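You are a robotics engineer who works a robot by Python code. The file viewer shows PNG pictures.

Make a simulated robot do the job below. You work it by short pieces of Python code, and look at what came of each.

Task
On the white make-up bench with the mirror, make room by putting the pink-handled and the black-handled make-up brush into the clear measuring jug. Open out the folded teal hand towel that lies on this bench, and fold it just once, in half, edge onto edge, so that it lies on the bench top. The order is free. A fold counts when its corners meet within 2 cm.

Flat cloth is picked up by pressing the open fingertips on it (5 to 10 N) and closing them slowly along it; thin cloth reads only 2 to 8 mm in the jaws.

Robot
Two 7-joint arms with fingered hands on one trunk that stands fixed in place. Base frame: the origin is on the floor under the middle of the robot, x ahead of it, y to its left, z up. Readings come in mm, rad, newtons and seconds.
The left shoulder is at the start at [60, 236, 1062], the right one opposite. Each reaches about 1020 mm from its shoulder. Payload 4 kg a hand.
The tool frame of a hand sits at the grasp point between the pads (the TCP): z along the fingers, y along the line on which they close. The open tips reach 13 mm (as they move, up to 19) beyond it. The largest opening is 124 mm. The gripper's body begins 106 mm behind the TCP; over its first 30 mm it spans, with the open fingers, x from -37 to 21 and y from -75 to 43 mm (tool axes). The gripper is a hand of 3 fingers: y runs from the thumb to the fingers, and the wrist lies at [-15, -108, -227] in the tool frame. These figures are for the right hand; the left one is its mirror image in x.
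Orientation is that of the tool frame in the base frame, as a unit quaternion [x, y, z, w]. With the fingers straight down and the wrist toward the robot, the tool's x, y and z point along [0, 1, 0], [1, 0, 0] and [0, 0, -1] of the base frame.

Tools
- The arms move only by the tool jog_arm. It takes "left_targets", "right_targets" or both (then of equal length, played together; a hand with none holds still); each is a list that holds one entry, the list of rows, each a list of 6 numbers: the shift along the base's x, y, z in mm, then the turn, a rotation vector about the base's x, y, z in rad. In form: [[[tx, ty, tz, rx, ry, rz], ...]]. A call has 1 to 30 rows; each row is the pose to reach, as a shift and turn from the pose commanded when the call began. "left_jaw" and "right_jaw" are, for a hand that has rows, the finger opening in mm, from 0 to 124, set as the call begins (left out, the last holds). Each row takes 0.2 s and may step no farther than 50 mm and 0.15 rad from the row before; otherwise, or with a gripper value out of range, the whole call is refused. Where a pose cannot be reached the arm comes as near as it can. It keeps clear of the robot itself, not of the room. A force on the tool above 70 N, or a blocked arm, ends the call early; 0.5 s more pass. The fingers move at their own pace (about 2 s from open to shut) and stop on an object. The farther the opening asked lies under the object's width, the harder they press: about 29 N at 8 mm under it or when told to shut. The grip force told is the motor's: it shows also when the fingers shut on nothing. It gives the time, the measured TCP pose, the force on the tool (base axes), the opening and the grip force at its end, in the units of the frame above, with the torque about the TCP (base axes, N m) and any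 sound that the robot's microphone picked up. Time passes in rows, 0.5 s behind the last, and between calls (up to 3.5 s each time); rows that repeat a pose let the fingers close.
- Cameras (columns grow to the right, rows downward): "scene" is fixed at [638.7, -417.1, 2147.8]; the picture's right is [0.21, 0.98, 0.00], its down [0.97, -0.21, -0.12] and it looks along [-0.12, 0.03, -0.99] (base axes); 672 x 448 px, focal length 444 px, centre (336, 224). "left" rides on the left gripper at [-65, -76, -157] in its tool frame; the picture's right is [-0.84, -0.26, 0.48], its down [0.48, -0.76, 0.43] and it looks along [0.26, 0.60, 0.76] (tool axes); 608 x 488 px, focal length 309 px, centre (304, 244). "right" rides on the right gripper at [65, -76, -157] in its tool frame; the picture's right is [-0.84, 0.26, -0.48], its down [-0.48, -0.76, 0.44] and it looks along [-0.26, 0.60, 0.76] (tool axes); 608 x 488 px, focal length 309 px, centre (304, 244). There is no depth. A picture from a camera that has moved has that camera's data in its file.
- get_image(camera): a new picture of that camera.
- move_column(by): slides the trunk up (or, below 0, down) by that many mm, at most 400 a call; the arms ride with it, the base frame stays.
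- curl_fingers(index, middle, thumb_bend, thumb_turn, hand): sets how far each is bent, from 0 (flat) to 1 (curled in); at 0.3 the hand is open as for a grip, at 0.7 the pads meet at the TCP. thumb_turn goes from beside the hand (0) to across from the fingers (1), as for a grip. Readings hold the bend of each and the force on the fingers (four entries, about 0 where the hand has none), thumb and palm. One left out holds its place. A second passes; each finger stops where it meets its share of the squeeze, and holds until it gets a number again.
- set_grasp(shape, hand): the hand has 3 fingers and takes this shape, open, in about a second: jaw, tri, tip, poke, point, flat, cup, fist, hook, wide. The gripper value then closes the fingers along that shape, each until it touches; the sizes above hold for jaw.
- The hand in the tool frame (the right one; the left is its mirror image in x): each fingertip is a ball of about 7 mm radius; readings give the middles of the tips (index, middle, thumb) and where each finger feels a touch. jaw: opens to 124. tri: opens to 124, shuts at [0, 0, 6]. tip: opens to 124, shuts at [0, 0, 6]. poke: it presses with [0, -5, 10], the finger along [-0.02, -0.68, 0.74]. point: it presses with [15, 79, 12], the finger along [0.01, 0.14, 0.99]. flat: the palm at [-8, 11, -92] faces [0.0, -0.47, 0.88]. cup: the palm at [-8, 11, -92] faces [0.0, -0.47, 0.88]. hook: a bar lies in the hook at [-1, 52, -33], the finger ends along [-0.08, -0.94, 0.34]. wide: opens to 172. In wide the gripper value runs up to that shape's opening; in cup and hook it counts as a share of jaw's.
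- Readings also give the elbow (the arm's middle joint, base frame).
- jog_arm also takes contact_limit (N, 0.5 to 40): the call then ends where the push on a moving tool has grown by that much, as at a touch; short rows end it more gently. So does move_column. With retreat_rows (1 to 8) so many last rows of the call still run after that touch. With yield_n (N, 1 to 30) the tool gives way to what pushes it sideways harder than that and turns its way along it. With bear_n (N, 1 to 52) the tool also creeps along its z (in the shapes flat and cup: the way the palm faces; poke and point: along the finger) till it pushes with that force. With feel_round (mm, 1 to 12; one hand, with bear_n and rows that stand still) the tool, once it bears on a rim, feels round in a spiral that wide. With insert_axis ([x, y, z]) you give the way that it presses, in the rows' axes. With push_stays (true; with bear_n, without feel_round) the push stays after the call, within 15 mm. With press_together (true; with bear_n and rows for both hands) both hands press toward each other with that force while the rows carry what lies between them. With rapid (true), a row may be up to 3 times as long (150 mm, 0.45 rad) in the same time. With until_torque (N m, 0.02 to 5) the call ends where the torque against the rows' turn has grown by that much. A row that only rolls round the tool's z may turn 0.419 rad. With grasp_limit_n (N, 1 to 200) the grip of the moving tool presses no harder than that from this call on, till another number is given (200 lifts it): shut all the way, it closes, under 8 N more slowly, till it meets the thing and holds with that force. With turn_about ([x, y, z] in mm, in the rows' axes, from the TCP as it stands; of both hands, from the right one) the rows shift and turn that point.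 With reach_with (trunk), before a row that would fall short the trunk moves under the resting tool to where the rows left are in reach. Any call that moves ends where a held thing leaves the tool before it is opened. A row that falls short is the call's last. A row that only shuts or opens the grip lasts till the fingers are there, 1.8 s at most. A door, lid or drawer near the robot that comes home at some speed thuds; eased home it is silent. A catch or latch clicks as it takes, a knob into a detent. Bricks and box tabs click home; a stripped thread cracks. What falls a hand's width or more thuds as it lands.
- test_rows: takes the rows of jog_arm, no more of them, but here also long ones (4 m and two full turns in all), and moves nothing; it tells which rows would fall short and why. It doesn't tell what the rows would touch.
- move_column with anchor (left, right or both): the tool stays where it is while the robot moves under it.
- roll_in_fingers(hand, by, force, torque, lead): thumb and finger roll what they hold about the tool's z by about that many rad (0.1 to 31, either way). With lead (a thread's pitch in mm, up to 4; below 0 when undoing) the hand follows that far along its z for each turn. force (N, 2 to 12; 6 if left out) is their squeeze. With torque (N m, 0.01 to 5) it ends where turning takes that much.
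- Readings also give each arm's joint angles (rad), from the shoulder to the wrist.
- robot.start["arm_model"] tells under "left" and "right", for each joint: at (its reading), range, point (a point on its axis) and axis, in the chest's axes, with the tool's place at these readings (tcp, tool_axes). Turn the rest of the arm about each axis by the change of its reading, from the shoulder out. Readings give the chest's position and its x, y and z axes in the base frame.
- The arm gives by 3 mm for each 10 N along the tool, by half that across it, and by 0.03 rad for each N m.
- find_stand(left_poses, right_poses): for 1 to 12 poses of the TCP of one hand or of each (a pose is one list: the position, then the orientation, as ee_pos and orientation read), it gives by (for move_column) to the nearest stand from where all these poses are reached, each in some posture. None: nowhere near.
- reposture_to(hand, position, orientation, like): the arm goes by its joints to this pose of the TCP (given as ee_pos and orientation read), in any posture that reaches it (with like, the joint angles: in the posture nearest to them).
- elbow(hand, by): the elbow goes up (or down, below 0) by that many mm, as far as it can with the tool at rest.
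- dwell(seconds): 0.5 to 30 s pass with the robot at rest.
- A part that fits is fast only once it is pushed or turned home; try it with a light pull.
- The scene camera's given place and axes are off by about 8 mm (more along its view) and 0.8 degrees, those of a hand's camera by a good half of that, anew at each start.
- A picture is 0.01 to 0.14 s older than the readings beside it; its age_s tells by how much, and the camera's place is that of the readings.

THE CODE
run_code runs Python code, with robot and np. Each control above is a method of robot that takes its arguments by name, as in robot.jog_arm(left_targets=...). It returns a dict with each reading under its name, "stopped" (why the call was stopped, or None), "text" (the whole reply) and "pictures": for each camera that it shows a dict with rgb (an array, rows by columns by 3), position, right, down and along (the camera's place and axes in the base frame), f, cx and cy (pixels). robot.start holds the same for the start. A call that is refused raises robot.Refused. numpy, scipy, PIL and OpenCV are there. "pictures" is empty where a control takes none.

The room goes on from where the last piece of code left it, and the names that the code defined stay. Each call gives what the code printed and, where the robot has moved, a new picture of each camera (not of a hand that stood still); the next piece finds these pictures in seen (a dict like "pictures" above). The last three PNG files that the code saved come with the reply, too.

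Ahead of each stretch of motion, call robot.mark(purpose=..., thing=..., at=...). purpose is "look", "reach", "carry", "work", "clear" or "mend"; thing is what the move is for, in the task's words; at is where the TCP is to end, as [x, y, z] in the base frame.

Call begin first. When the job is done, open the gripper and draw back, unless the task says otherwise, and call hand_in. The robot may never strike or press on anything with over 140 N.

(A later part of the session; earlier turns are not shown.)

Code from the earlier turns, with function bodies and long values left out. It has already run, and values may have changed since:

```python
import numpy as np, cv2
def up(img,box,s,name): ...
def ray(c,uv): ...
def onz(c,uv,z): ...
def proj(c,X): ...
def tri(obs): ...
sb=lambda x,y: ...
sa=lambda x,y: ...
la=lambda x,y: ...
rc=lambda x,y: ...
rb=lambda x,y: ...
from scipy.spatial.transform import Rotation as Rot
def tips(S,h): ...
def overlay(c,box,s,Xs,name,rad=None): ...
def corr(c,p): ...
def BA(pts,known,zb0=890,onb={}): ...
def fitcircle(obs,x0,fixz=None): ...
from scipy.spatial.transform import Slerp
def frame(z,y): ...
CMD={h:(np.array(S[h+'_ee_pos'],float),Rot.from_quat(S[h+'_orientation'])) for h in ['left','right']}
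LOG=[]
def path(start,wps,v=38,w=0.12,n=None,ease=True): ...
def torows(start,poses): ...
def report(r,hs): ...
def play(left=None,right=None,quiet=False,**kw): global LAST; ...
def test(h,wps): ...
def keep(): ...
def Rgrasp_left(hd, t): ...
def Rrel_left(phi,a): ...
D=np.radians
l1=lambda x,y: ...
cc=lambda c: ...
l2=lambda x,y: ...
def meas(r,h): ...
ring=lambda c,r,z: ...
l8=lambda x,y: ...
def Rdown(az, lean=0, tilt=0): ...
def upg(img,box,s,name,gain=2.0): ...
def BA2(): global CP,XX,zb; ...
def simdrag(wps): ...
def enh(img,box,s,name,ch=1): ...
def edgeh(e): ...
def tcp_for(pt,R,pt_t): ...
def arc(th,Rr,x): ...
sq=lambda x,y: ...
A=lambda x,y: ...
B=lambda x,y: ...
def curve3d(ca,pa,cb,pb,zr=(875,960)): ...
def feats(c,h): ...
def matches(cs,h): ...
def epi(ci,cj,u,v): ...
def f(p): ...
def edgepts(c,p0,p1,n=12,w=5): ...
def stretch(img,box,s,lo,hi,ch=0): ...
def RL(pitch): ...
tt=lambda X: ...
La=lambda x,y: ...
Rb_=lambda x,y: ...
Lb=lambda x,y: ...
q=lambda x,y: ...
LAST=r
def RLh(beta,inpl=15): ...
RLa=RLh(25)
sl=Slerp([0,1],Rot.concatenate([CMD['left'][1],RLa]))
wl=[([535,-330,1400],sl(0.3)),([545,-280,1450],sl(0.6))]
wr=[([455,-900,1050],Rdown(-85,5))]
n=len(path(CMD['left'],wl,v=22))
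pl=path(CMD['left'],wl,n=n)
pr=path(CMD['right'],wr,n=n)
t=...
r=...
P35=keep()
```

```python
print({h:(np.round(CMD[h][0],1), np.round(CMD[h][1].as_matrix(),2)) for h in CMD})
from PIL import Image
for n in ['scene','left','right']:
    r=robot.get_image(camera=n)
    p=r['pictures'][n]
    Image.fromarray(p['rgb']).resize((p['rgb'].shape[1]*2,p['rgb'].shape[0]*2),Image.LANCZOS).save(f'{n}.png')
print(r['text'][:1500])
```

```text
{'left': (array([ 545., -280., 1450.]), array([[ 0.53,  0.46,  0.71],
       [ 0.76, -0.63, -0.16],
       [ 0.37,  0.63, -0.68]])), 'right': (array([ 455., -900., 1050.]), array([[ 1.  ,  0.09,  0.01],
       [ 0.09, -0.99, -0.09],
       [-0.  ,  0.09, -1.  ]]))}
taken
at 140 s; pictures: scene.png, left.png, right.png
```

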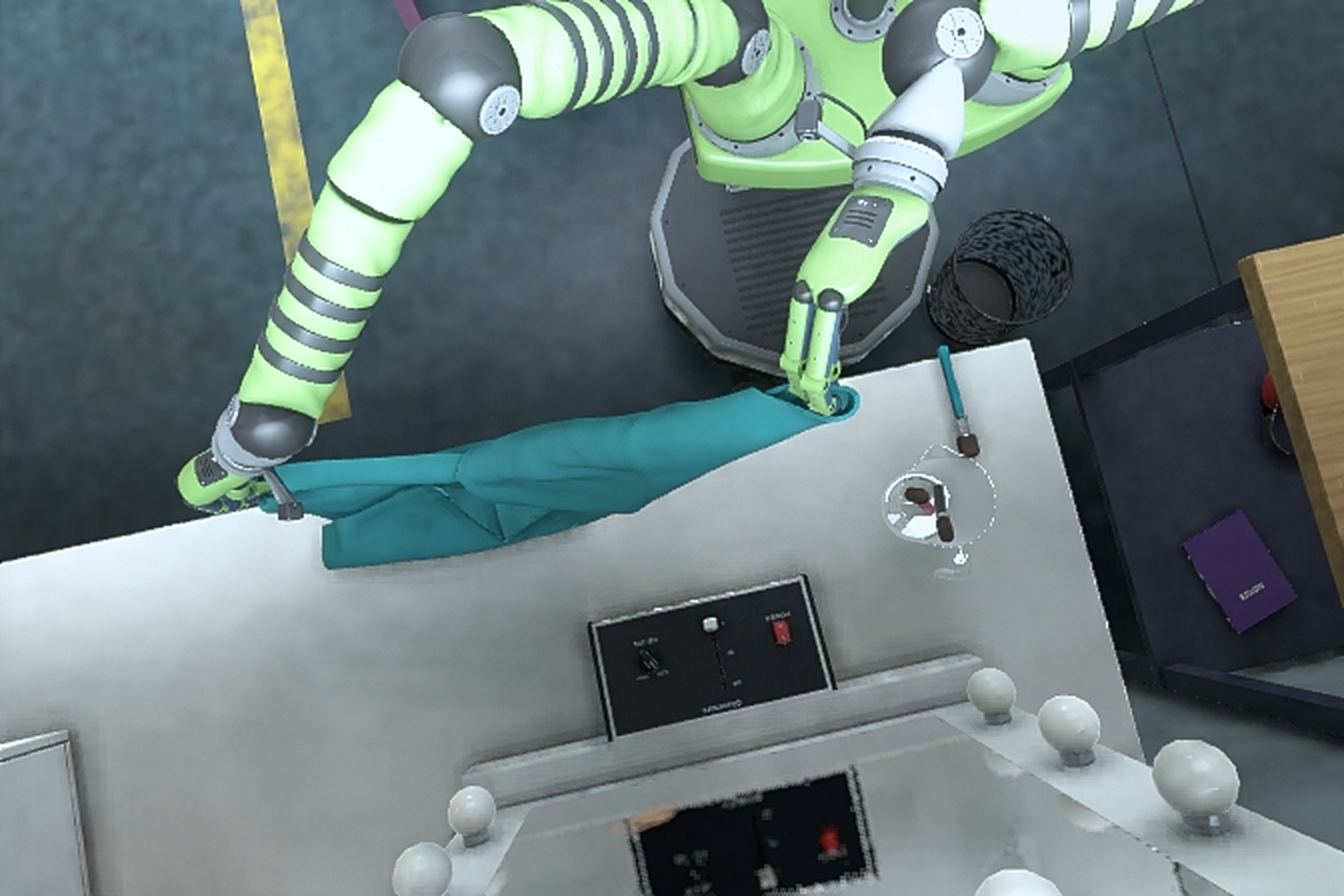

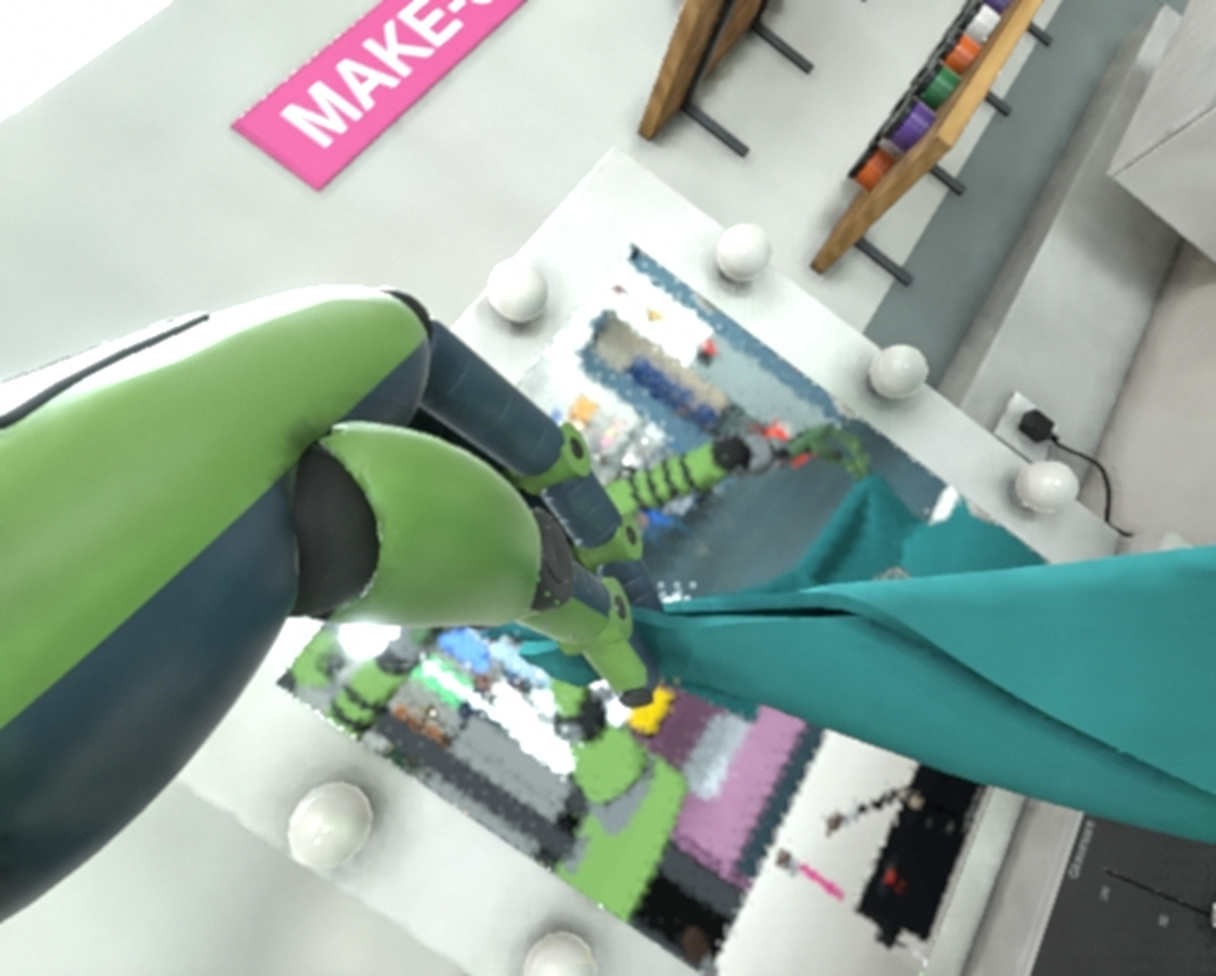

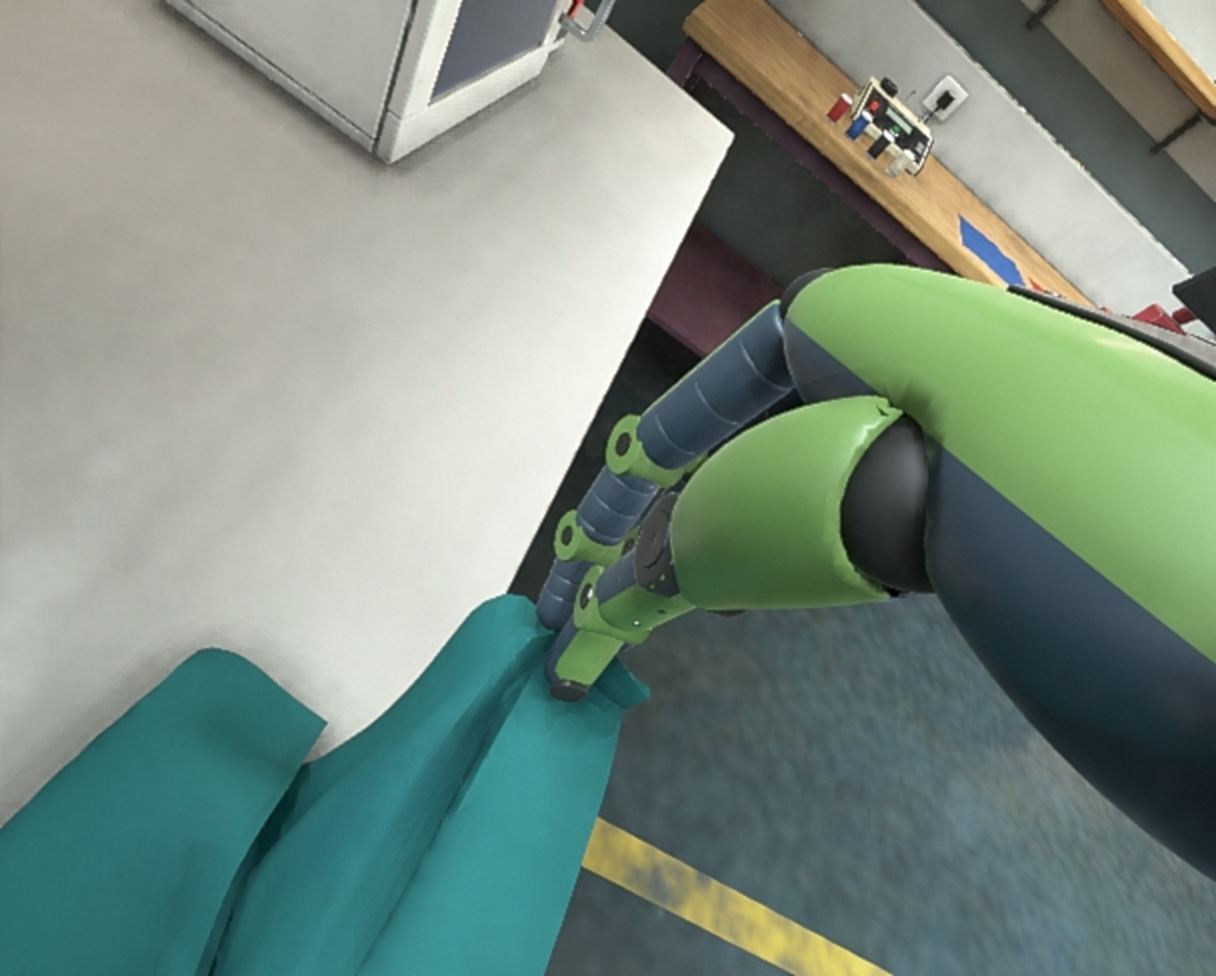

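```python
r=robot.get_image(camera='scene');S=dict(r['pictures']['scene']);S['name']='scene'
enh(S['rgb'],(110,170,450,300),4,'a.png')
up(S['rgb'],(110,170,450,300),4,'b.png')
```

```text
at 140 s; pictures: a.png, b.png
```

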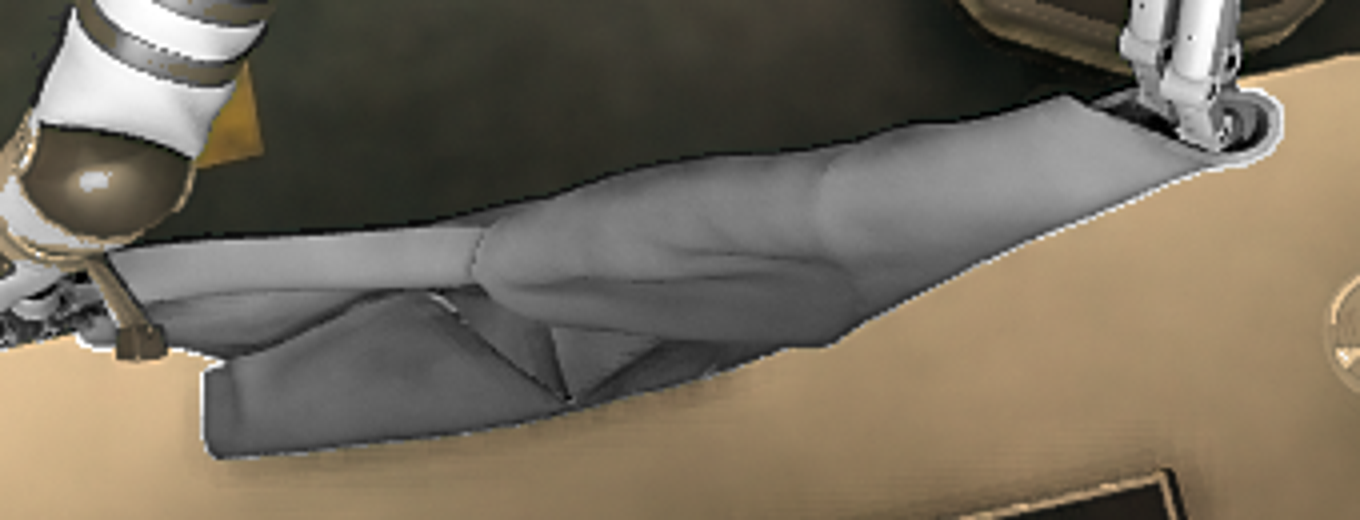

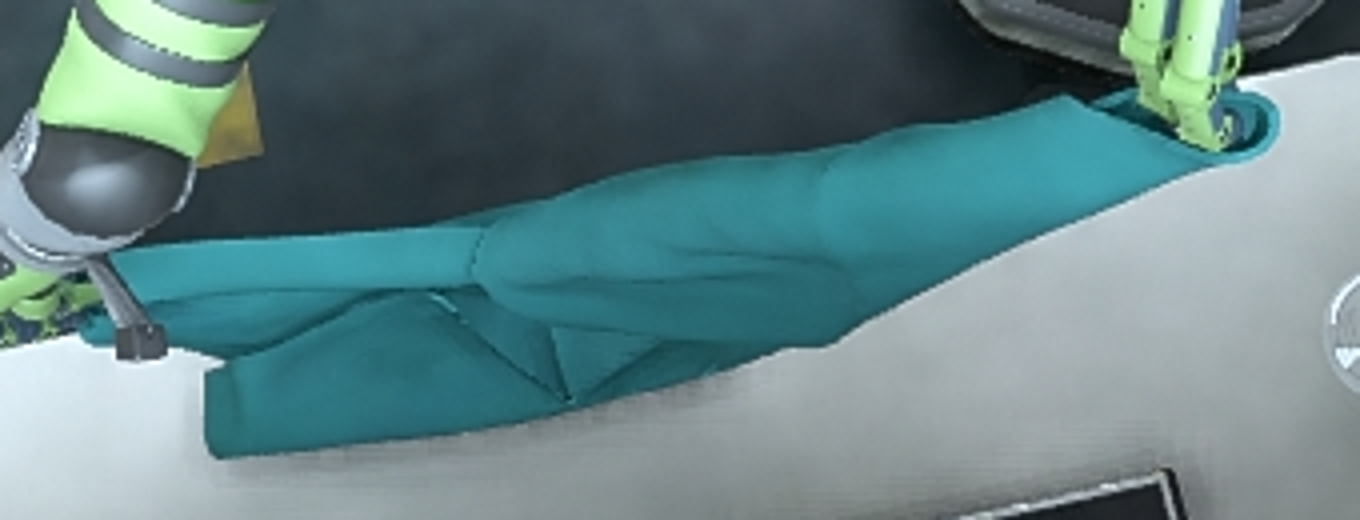

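```python
for b in [25,10,0,-15]:
    print('beta',b);test('left',[((440,-215,1380),RLh(b))])
for az,le in [(-72,38),(-80,25),(-85,10)]:
    print(az,le);test('right',[((420,-990,1380),Rdown(az,le))])
print(LAST['text'])
```

```text
beta 25
every row is in reach
left fingertips at the last pose, as now bent (base frame): [[445.0, -224.0, 1380.0], [446.0, -207.0, 1375.0], [432.0, -214.0, 1369.0]]
beta 10
every row is in reach
left fingertips at the last pose, as now bent (base frame): [[444.0, -224.0, 1379.0], [444.0, -207.0, 1374.0], [429.0, -214.0, 1372.0]]
beta 0
every row is in reach
left fingertips at the last pose, as now bent (base frame): [[444.0, -224.0, 1378.0], [443.0, -207.0, 1373.0], [428.0, -214.0, 1374.0]]
beta -15
every row is in reach
left fingertips at the last pose, as now bent (base frame): [[443.0, -224.0, 1377.0], [441.0, -207.0, 1372.0], [427.0, -214.0, 1377.0]]
-72 38
every row is in reach
right fingertips at the last pose, as now bent (base frame): [[431.0, -990.0, 1379.0], [413.0, -997.0, 1380.0], [418.0, -985.0, 1369.0]]
-80 25
every row is in reach
right fingertips at the last pose, as now bent (base frame): [[430.0, -991.0, 1378.0], [412.0, -996.0, 1379.0], [419.0, -982.0, 1371.0]]
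-85 10
right hand would fall short: row 1 (row 1: the arm is stretched; short by 72.0 mm and 0.017 rad; no clear posture reaches the last pose from here; it does with the tool turned by [-0.332, -0.401, 0.07] rad about the base axes; with reach_with the robot looks for a place from which the rows are in reach)
right fingertips at the last pose, as now bent (base frame): [[430.0, -990.0, 1377.0], [411.0, -994.0, 1378.0], [419.0, -979.0, 1373.0]]
clock: 137.3
left_ee_pos: [544.9, -279.8, 1452.6]
left_orientation: [0.843, 0.364, 0.322, 0.232]
left_wrist_force: [-0.4, -0.4, -0.6]
left_moment: [-0.01, 0.01, -0.06]
left_width: 0.3
left_grasp_force: 14.4
left_shape: jaw
left_bend: [0.71, 0.71, 0.67, 1.0]
left_finger forces: [0.1, 0.0, 0.0, 0.0, 0.0, 0.0]
left_fingertips: [[-8.5, 3.3, 5.5], [9.2, 2.9, 5.8], [1.6, -11.7, 6.7]]
left_joint angles: [-0.586, 0.574, 0.714, 1.484, -1.805, 0.84, 1.03]
left_elbow: [246.8, 200.6, 1514.1]
right_ee_pos: [455.5, -899.1, 1051.8]
right_orientation: [0.998, 0.046, 0.001, 0.043]
right_wrist_force: [0.0, 0.0, -0.8]
right_moment: [0.05, 0.01, -0.04]
right_width: 0.1
right_grasp_force: 15.9
right_shape: jaw
right_bend: [0.71, 0.71, 0.67, 1.0]
right_finger forces: [0.0, 0.0, 0.0, 0.0, 0.0, 0.1]
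right_fingertips: [[10.0, 1.3, 4.2], [-8.9, 3.8, 5.1], [0.4, -12.5, 7.3]]
right_joint angles: [0.838, 0.494, -0.101, 1.302, -0.967, 0.592, 1.183]
right_elbow: [207.1, -508.3, 1415.9]
left joints allow a turn about the tool's z of: [1.745, -1.92]
right joints allow a turn about the tool's z of: [1.222, -1.745]
trunk travel left (down, up): [-524.0, 66.0]
chest position: [1.6, -2.2, 1159.7]
chest axes: [[1.0, 0.0, -0.0016], [0.0, 1.0, 0.002], [0.0016, -0.002, 1.0]]
at 140 s; pictures: scene
```

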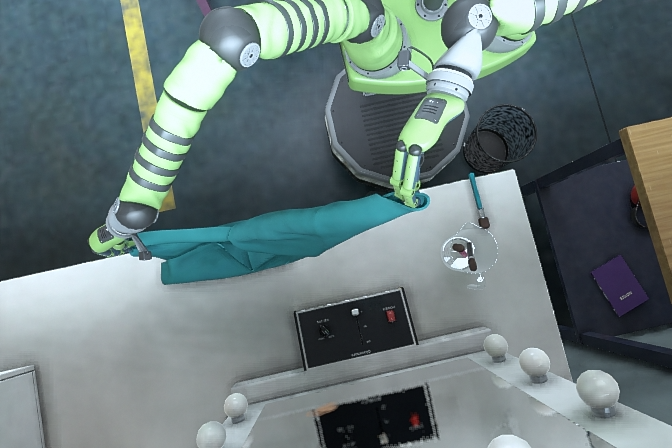

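```python
L1=(np.array([470,-205,1410.]),RLh(0));R1=(np.array([460,-985,1410.]),Rdown(-76,35))
test('left',[L1]);test('right',[R1])
N=14
pl=path(CMD['left'],[L1],n=N);pr=path(CMD['right'],[((455,-965,1230),Rdown(-81,20)),R1],n=N)
print([int(np.linalg.norm(a[0]-b[0])) for a,b in zip(pl,pr)])
robot.mark(purpose='work',thing='teal hand towel',at=R1[0].tolist())
r=play(left=pl,right=pr)
```

```text
every row is in reach
left fingertips at the last pose, as now bent (base frame): [[474.0, -214.0, 1408.0], [473.0, -197.0, 1403.0], [458.0, -204.0, 1404.0]]
every row is in reach
right fingertips at the last pose, as now bent (base frame): [[471.0, -986.0, 1409.0], [453.0, -992.0, 1410.0], [459.0, -979.0, 1400.0]]
[743, 743, 743, 745, 747, 749, 752, 754, 758, 762, 768, 774, 778, 780]
stopped: None t 143.5
left pos [469.9, -205.2, 1411.5] F [-1.0, -2.0, -0.9] w 0.5 gf 13.8 ff [0.0, 0.0, 0.1, 0.0, 0.1, 0.0]
   tips [[-8.5, 3.3, 5.5], [9.2, 2.9, 5.8], [2.1, -11.5, 7.5]] q [-0.541, 0.565, 0.801, 1.283, -1.058, 1.386, 1.384] elb [249.2, 209.2, 1509.8]
right pos [458.9, -984.7, 1411.0] F [0.4, 1.3, -0.6] w 0.1 gf 16.1 ff [0.0, 0.1, 0.0, 0.0, 0.0, 0.0]
   tips [[10.0, 1.3, 4.2], [-8.9, 3.8, 5.1], [0.4, -12.5, 7.3]] q [0.84, 0.351, -0.019, 0.822, -0.962, 0.6, 0.78] elb [174.3, -485.1, 1452.5]
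at 144 s; pictures: scene, right, left
```

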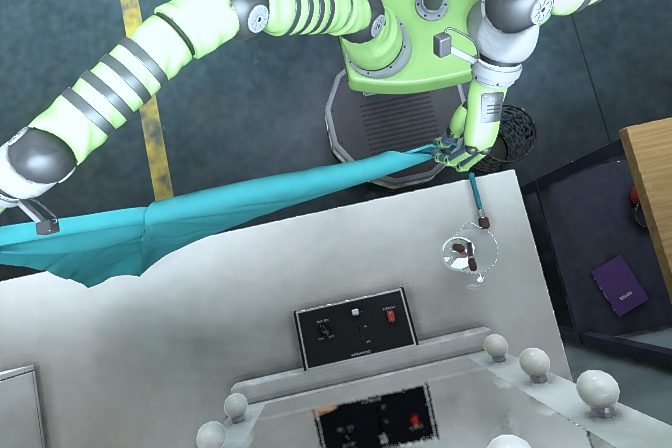

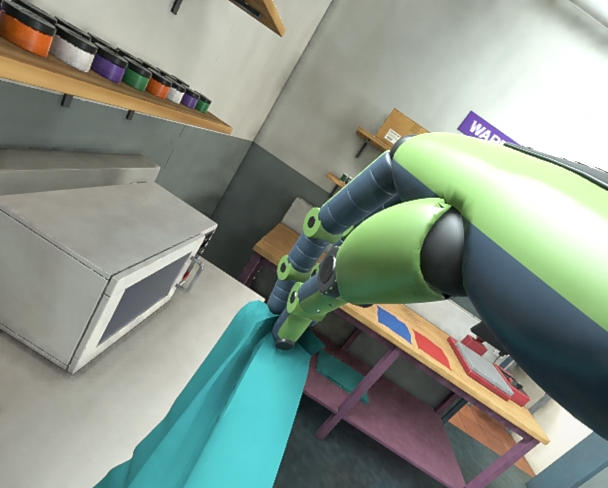

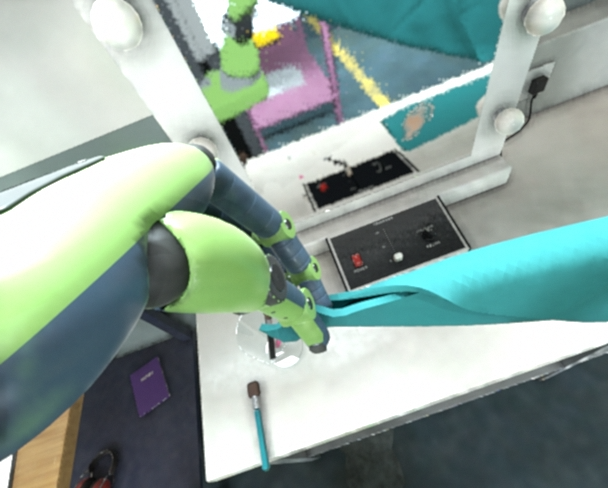

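```python
P=keep()
enh(P['scene']['rgb'],(0,120,480,310),3,'a.png')
enh(P['left']['rgb'],(240,190,608,370),4,'b.png')
up(P['left']['rgb'],(180,0,608,200),3,'c.png')
c=cc(P['scene'])
for z in [1410,1380]:
    print(z,[np.round(onz(c,uv,z)) for uv in [(148,207),(385,153),(430,148)]])
```

```text
1410 [array([ 463., -695., 1410.]), array([ 458., -295., 1410.]), array([ 466., -220., 1410.])]
1380 [array([ 456., -707., 1380.]), array([ 450., -290., 1380.]), array([ 458., -211., 1380.])]
at 144 s; pictures: a.png, b.png, c.png
```

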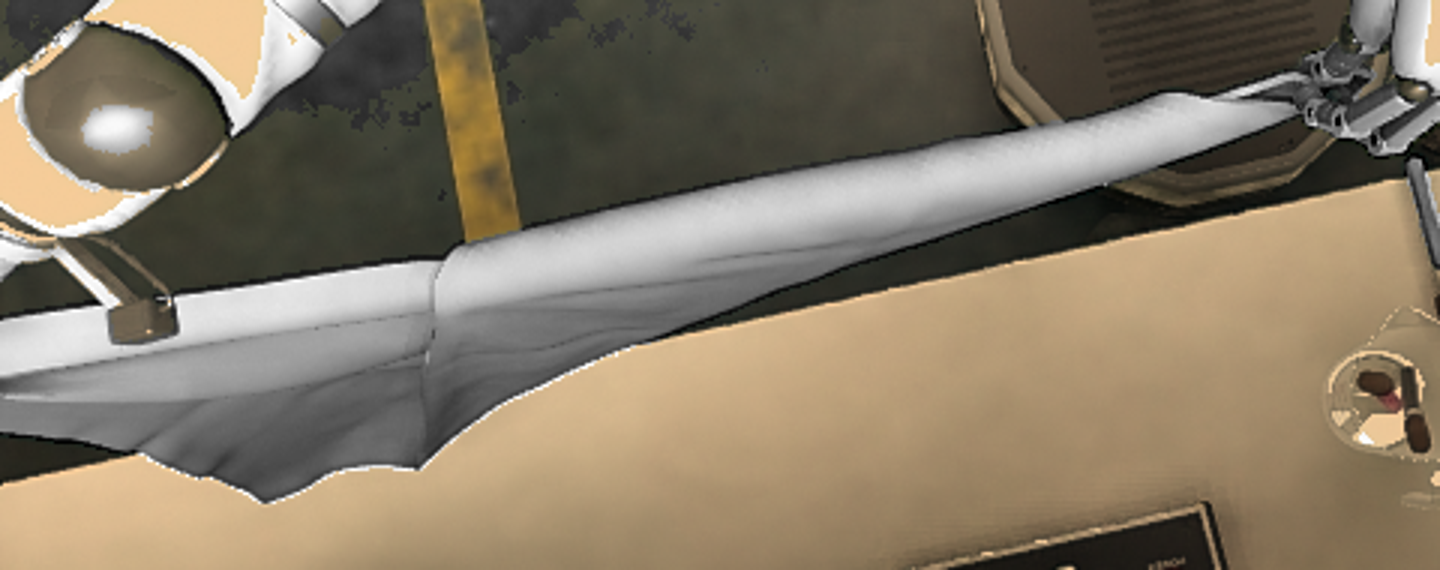

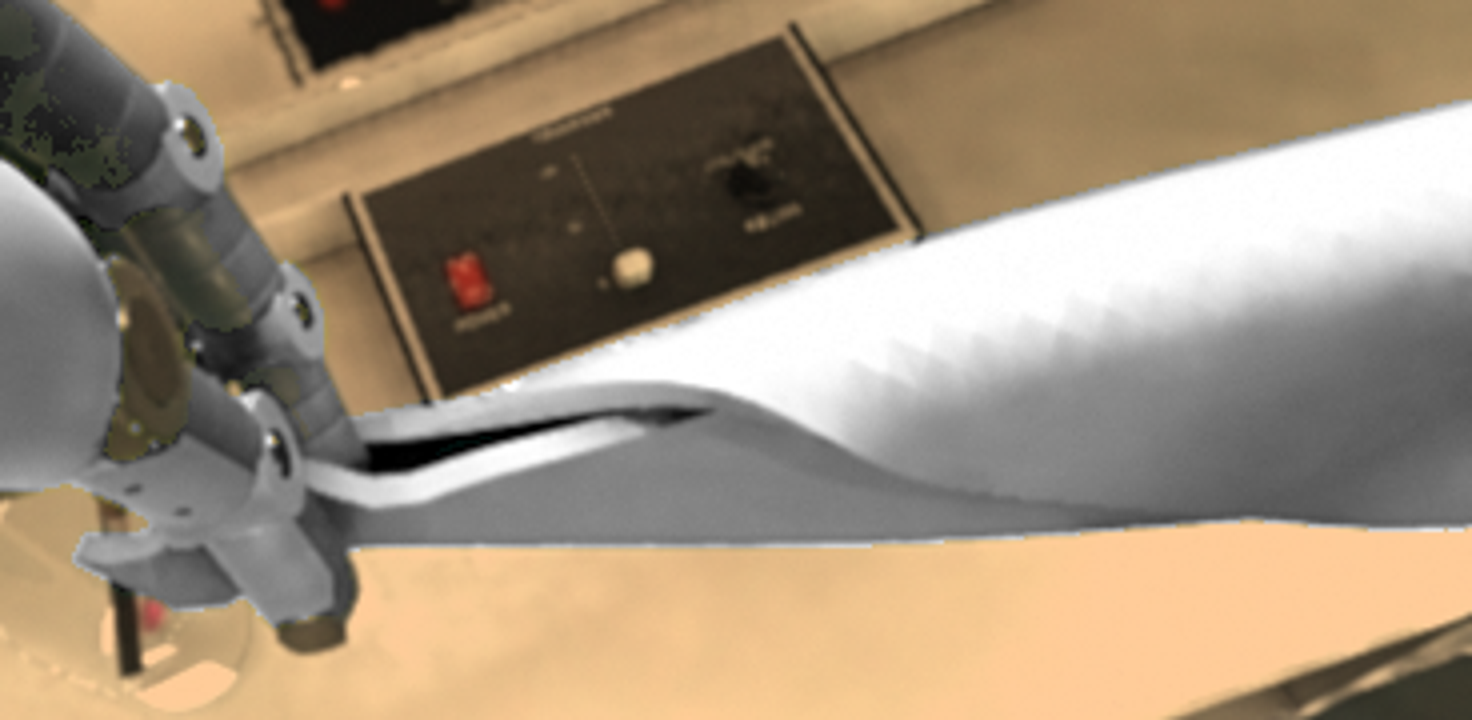

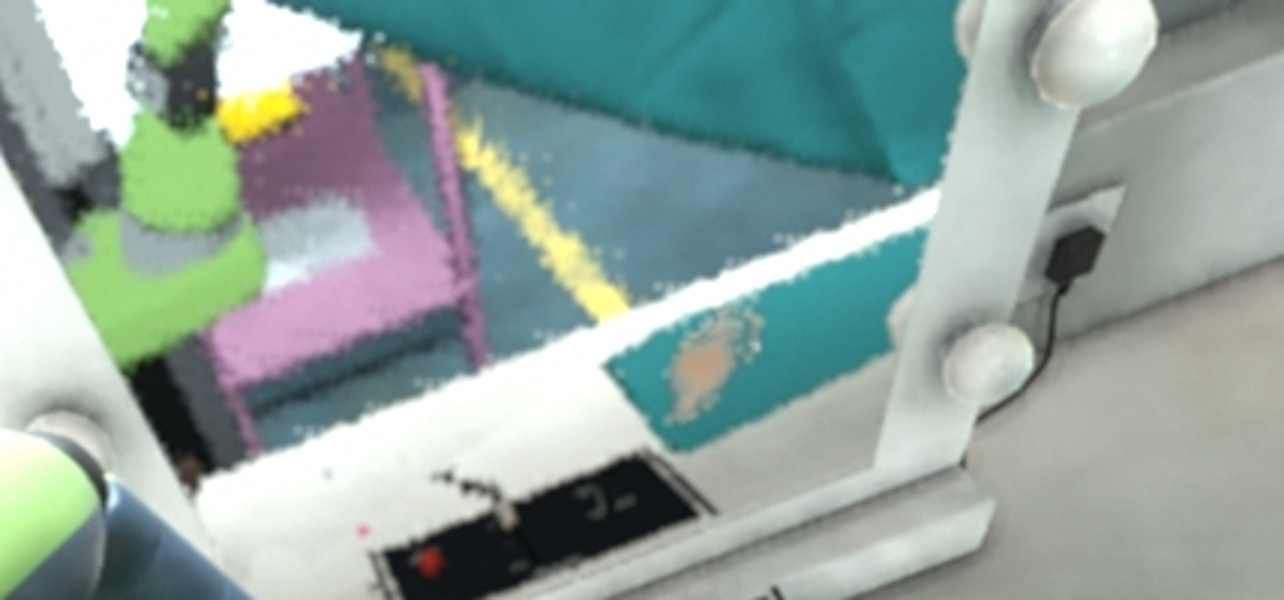

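```python
import time
T=np.array([-150,0,100.]);B=np.array([30,0,-120.]);M=(T+B)/2
seq=[T/2,T,M,B,M,T,M,B,M,T,M,np.array([-20,0,0.]),np.array([-20,0,0.]),np.array([-20,0,0.])]
sl=[(CMD['left'][0]+s+np.array([0,-45,0]),CMD['left'][1]) for s in seq]
sr=[(CMD['right'][0]+s+np.array([0,0,0]),CMD['right'][1]) for s in seq]
print(robot.test_rows(left_targets=[torows(CMD['left'],sl)],right_targets=[torows(CMD['right'],sr)])['text'])
for h in ['left','right']:
    print([j['range'] for j in robot.start['arm_model'][h]['joints']] if 'joints' in robot.start['arm_model'][h] else robot.start['arm_model'][h])
```

```text
every row is in reach
left fingertips at the last pose, as now bent (base frame): [[454.0, -259.0, 1408.0], [453.0, -242.0, 1403.0], [439.0, -250.0, 1403.0]]
right fingertips at the last pose, as now bent (base frame): [[451.0, -986.0, 1409.0], [433.0, -992.0, 1410.0], [439.0, -979.0, 1400.0]]
{'at': [-0.88907, 0.36949, 0.00227, 1.35333, -0.73007, 1.28997, 0.93689], 'range': [[-2.25147, 2.25147], [-1.46608, 2.05949], [-2.56563, 2.56563], [0.03491, 2.56563], [-2.86234, 2.86234], [-2.00713, 2.00713], [-3.00197, 3.00197]], 'point': [[59.2, 177.5, -161.5], [59.1, 236.7, 0.1], [86.1, 243.5, 116.1], [172.2, 227.9, 383.1], [249.8, 144.9, 435.8], [406.6, -50.6, 466.8], [448.8, -50.7, 410.9]], 'axis': [[-0.0008, 0.3439, 0.939], [0.7767, 0.5917, -0.216], [-0.2267, -0.0573, -0.9723], [0.778, 0.5899, -0.2162], [-0.6211, 0.7741, -0.1228], [0.643, 0.5928, 0.4848], [-0.6027, 0.0011, 0.798]], 'slides': [False, False, False, False, False, False, False], 'tcp': [514.5, -66.0, 240.2], 'tool_axes': [[0.0001, 1.0, -0.0013], [1.0, -0.0001, 0.0011], [0.0011, -0.0013, -1.0]]}
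{'at': [0.17767, -0.32254, -0.20665, 1.66993, -0.09652, 1.06517, -0.50143], 'range': [[-2.25147, 2.25147], [-1.46608, 2.05949], [-2.56563, 2.56563], [0.03491, 2.56563], [-2.86234, 2.86234], [-2.00713, 2.00713], [-3.00197, 3.00197]], 'point': [[59.2, -175.6, -161.1], [59.1, -234.5, 0.6], [21.8, -266.9, 109.1], [-30.9, -360.2, 369.0], [67.8, -422.5, 414.3], [296.1, -528.8, 433.6], [338.2, -528.9, 377.7]], 'axis': [[0.0008, 0.3419, -0.9397], [0.1764, 0.9249, 0.3367], [-0.3128, -0.2717, 0.9101], [0.3641, 0.8507, 0.3791], [0.9039, -0.4209, 0.0763], [0.3841, 0.8771, 0.2884], [0.6025, -0.0014, -0.7981]], 'slides': [False, False, False, False, False, False, False], 'tcp': [403.9, -514.1, 206.9], 'tool_axes': [[0.0004, 1.0, -0.0015], [1.0, -0.0004, 0.0009], [0.0009, -0.0015, -1.0]]}
at 147 s; pictures: scene
```

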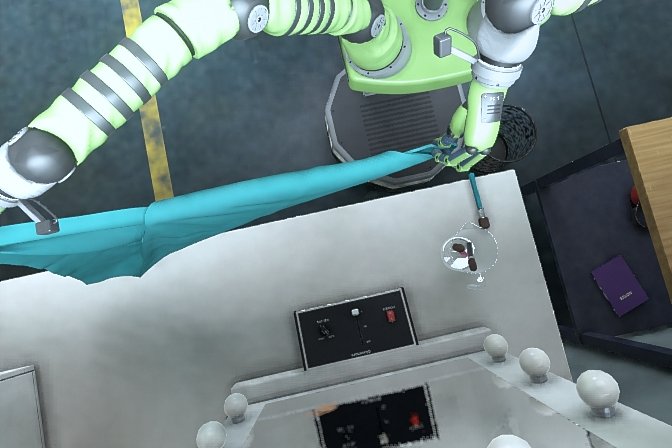

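```python
robot.mark(purpose='work',thing='teal hand towel',at=sr[-1][0].tolist())
r=play(left=sl,right=sr,rapid=True)
```

```text
stopped: None t 151.1
left pos [450.7, -248.9, 1411.4] F [-0.4, -1.1, -0.9] w 0.5 gf 14.3 ff [0.0, 0.1, 0.0, 0.1, 0.0, 0.0]
   tips [[-8.5, 3.3, 5.5], [9.2, 2.9, 5.8], [2.2, -11.6, 6.3]] q [-0.665, 0.642, 0.768, 1.19, -1.093, 1.44, 1.424] elb [247.2, 168.7, 1504.9]
right pos [438.0, -984.0, 1412.8] F [-0.4, 0.3, -1.2] w 0.1 gf 15.8 ff [0.0, 0.0, 0.0, 0.1, 0.0, 0.0]
   tips [[8.0, 2.2, 5.2], [-10.0, 3.3, 5.5], [-0.6, -12.1, 7.6]] q [0.897, 0.295, 0.026, 0.906, -0.995, 0.569, 0.806] elb [156.0, -472.9, 1468.3]
at 151 s; pictures: scene, right, left
```

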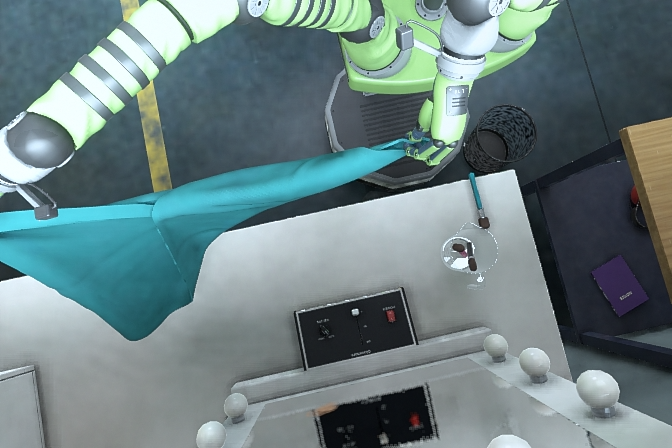

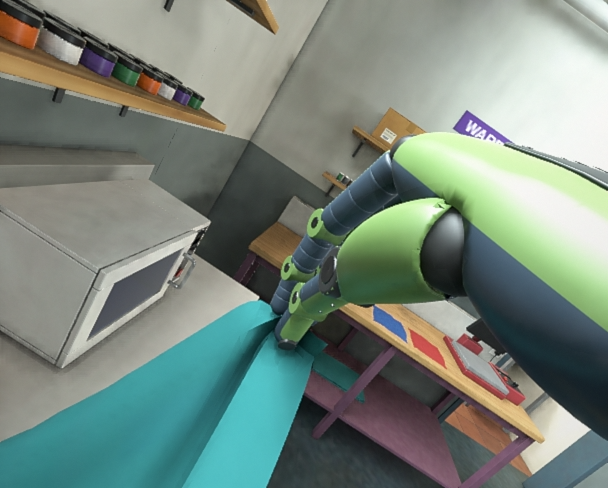

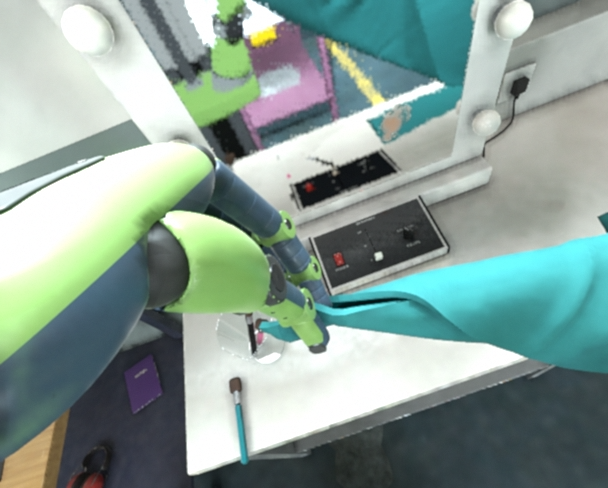

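```python
P=keep()
def shot(n):
    p=dict(robot.get_image(camera=n)['pictures'][n]);p['name']=n;return p
Q={n:shot(n) for n in ['scene','left','right']}
a=enh(P['scene']['rgb'],(0,120,480,350),3,None);b=enh(Q['scene']['rgb'],(0,120,480,350),3,None)
im=Image.new('RGB',(a.width,a.height*2));im.paste(a,(0,0));im.paste(b,(0,a.height));im.save('a.png')
a=enh(P['left']['rgb'],(240,200,608,400),3,None);b=enh(Q['left']['rgb'],(240,200,608,400),3,None)
im=Image.new('RGB',(a.width,a.height*2));im.paste(a,(0,0));im.paste(b,(0,a.height));im.save('b.png')
up(Q['right']['rgb'],(150,250,420,488),4,'c.png')
```

```text
at 155 s; pictures: a.png, b.png, c.png
```

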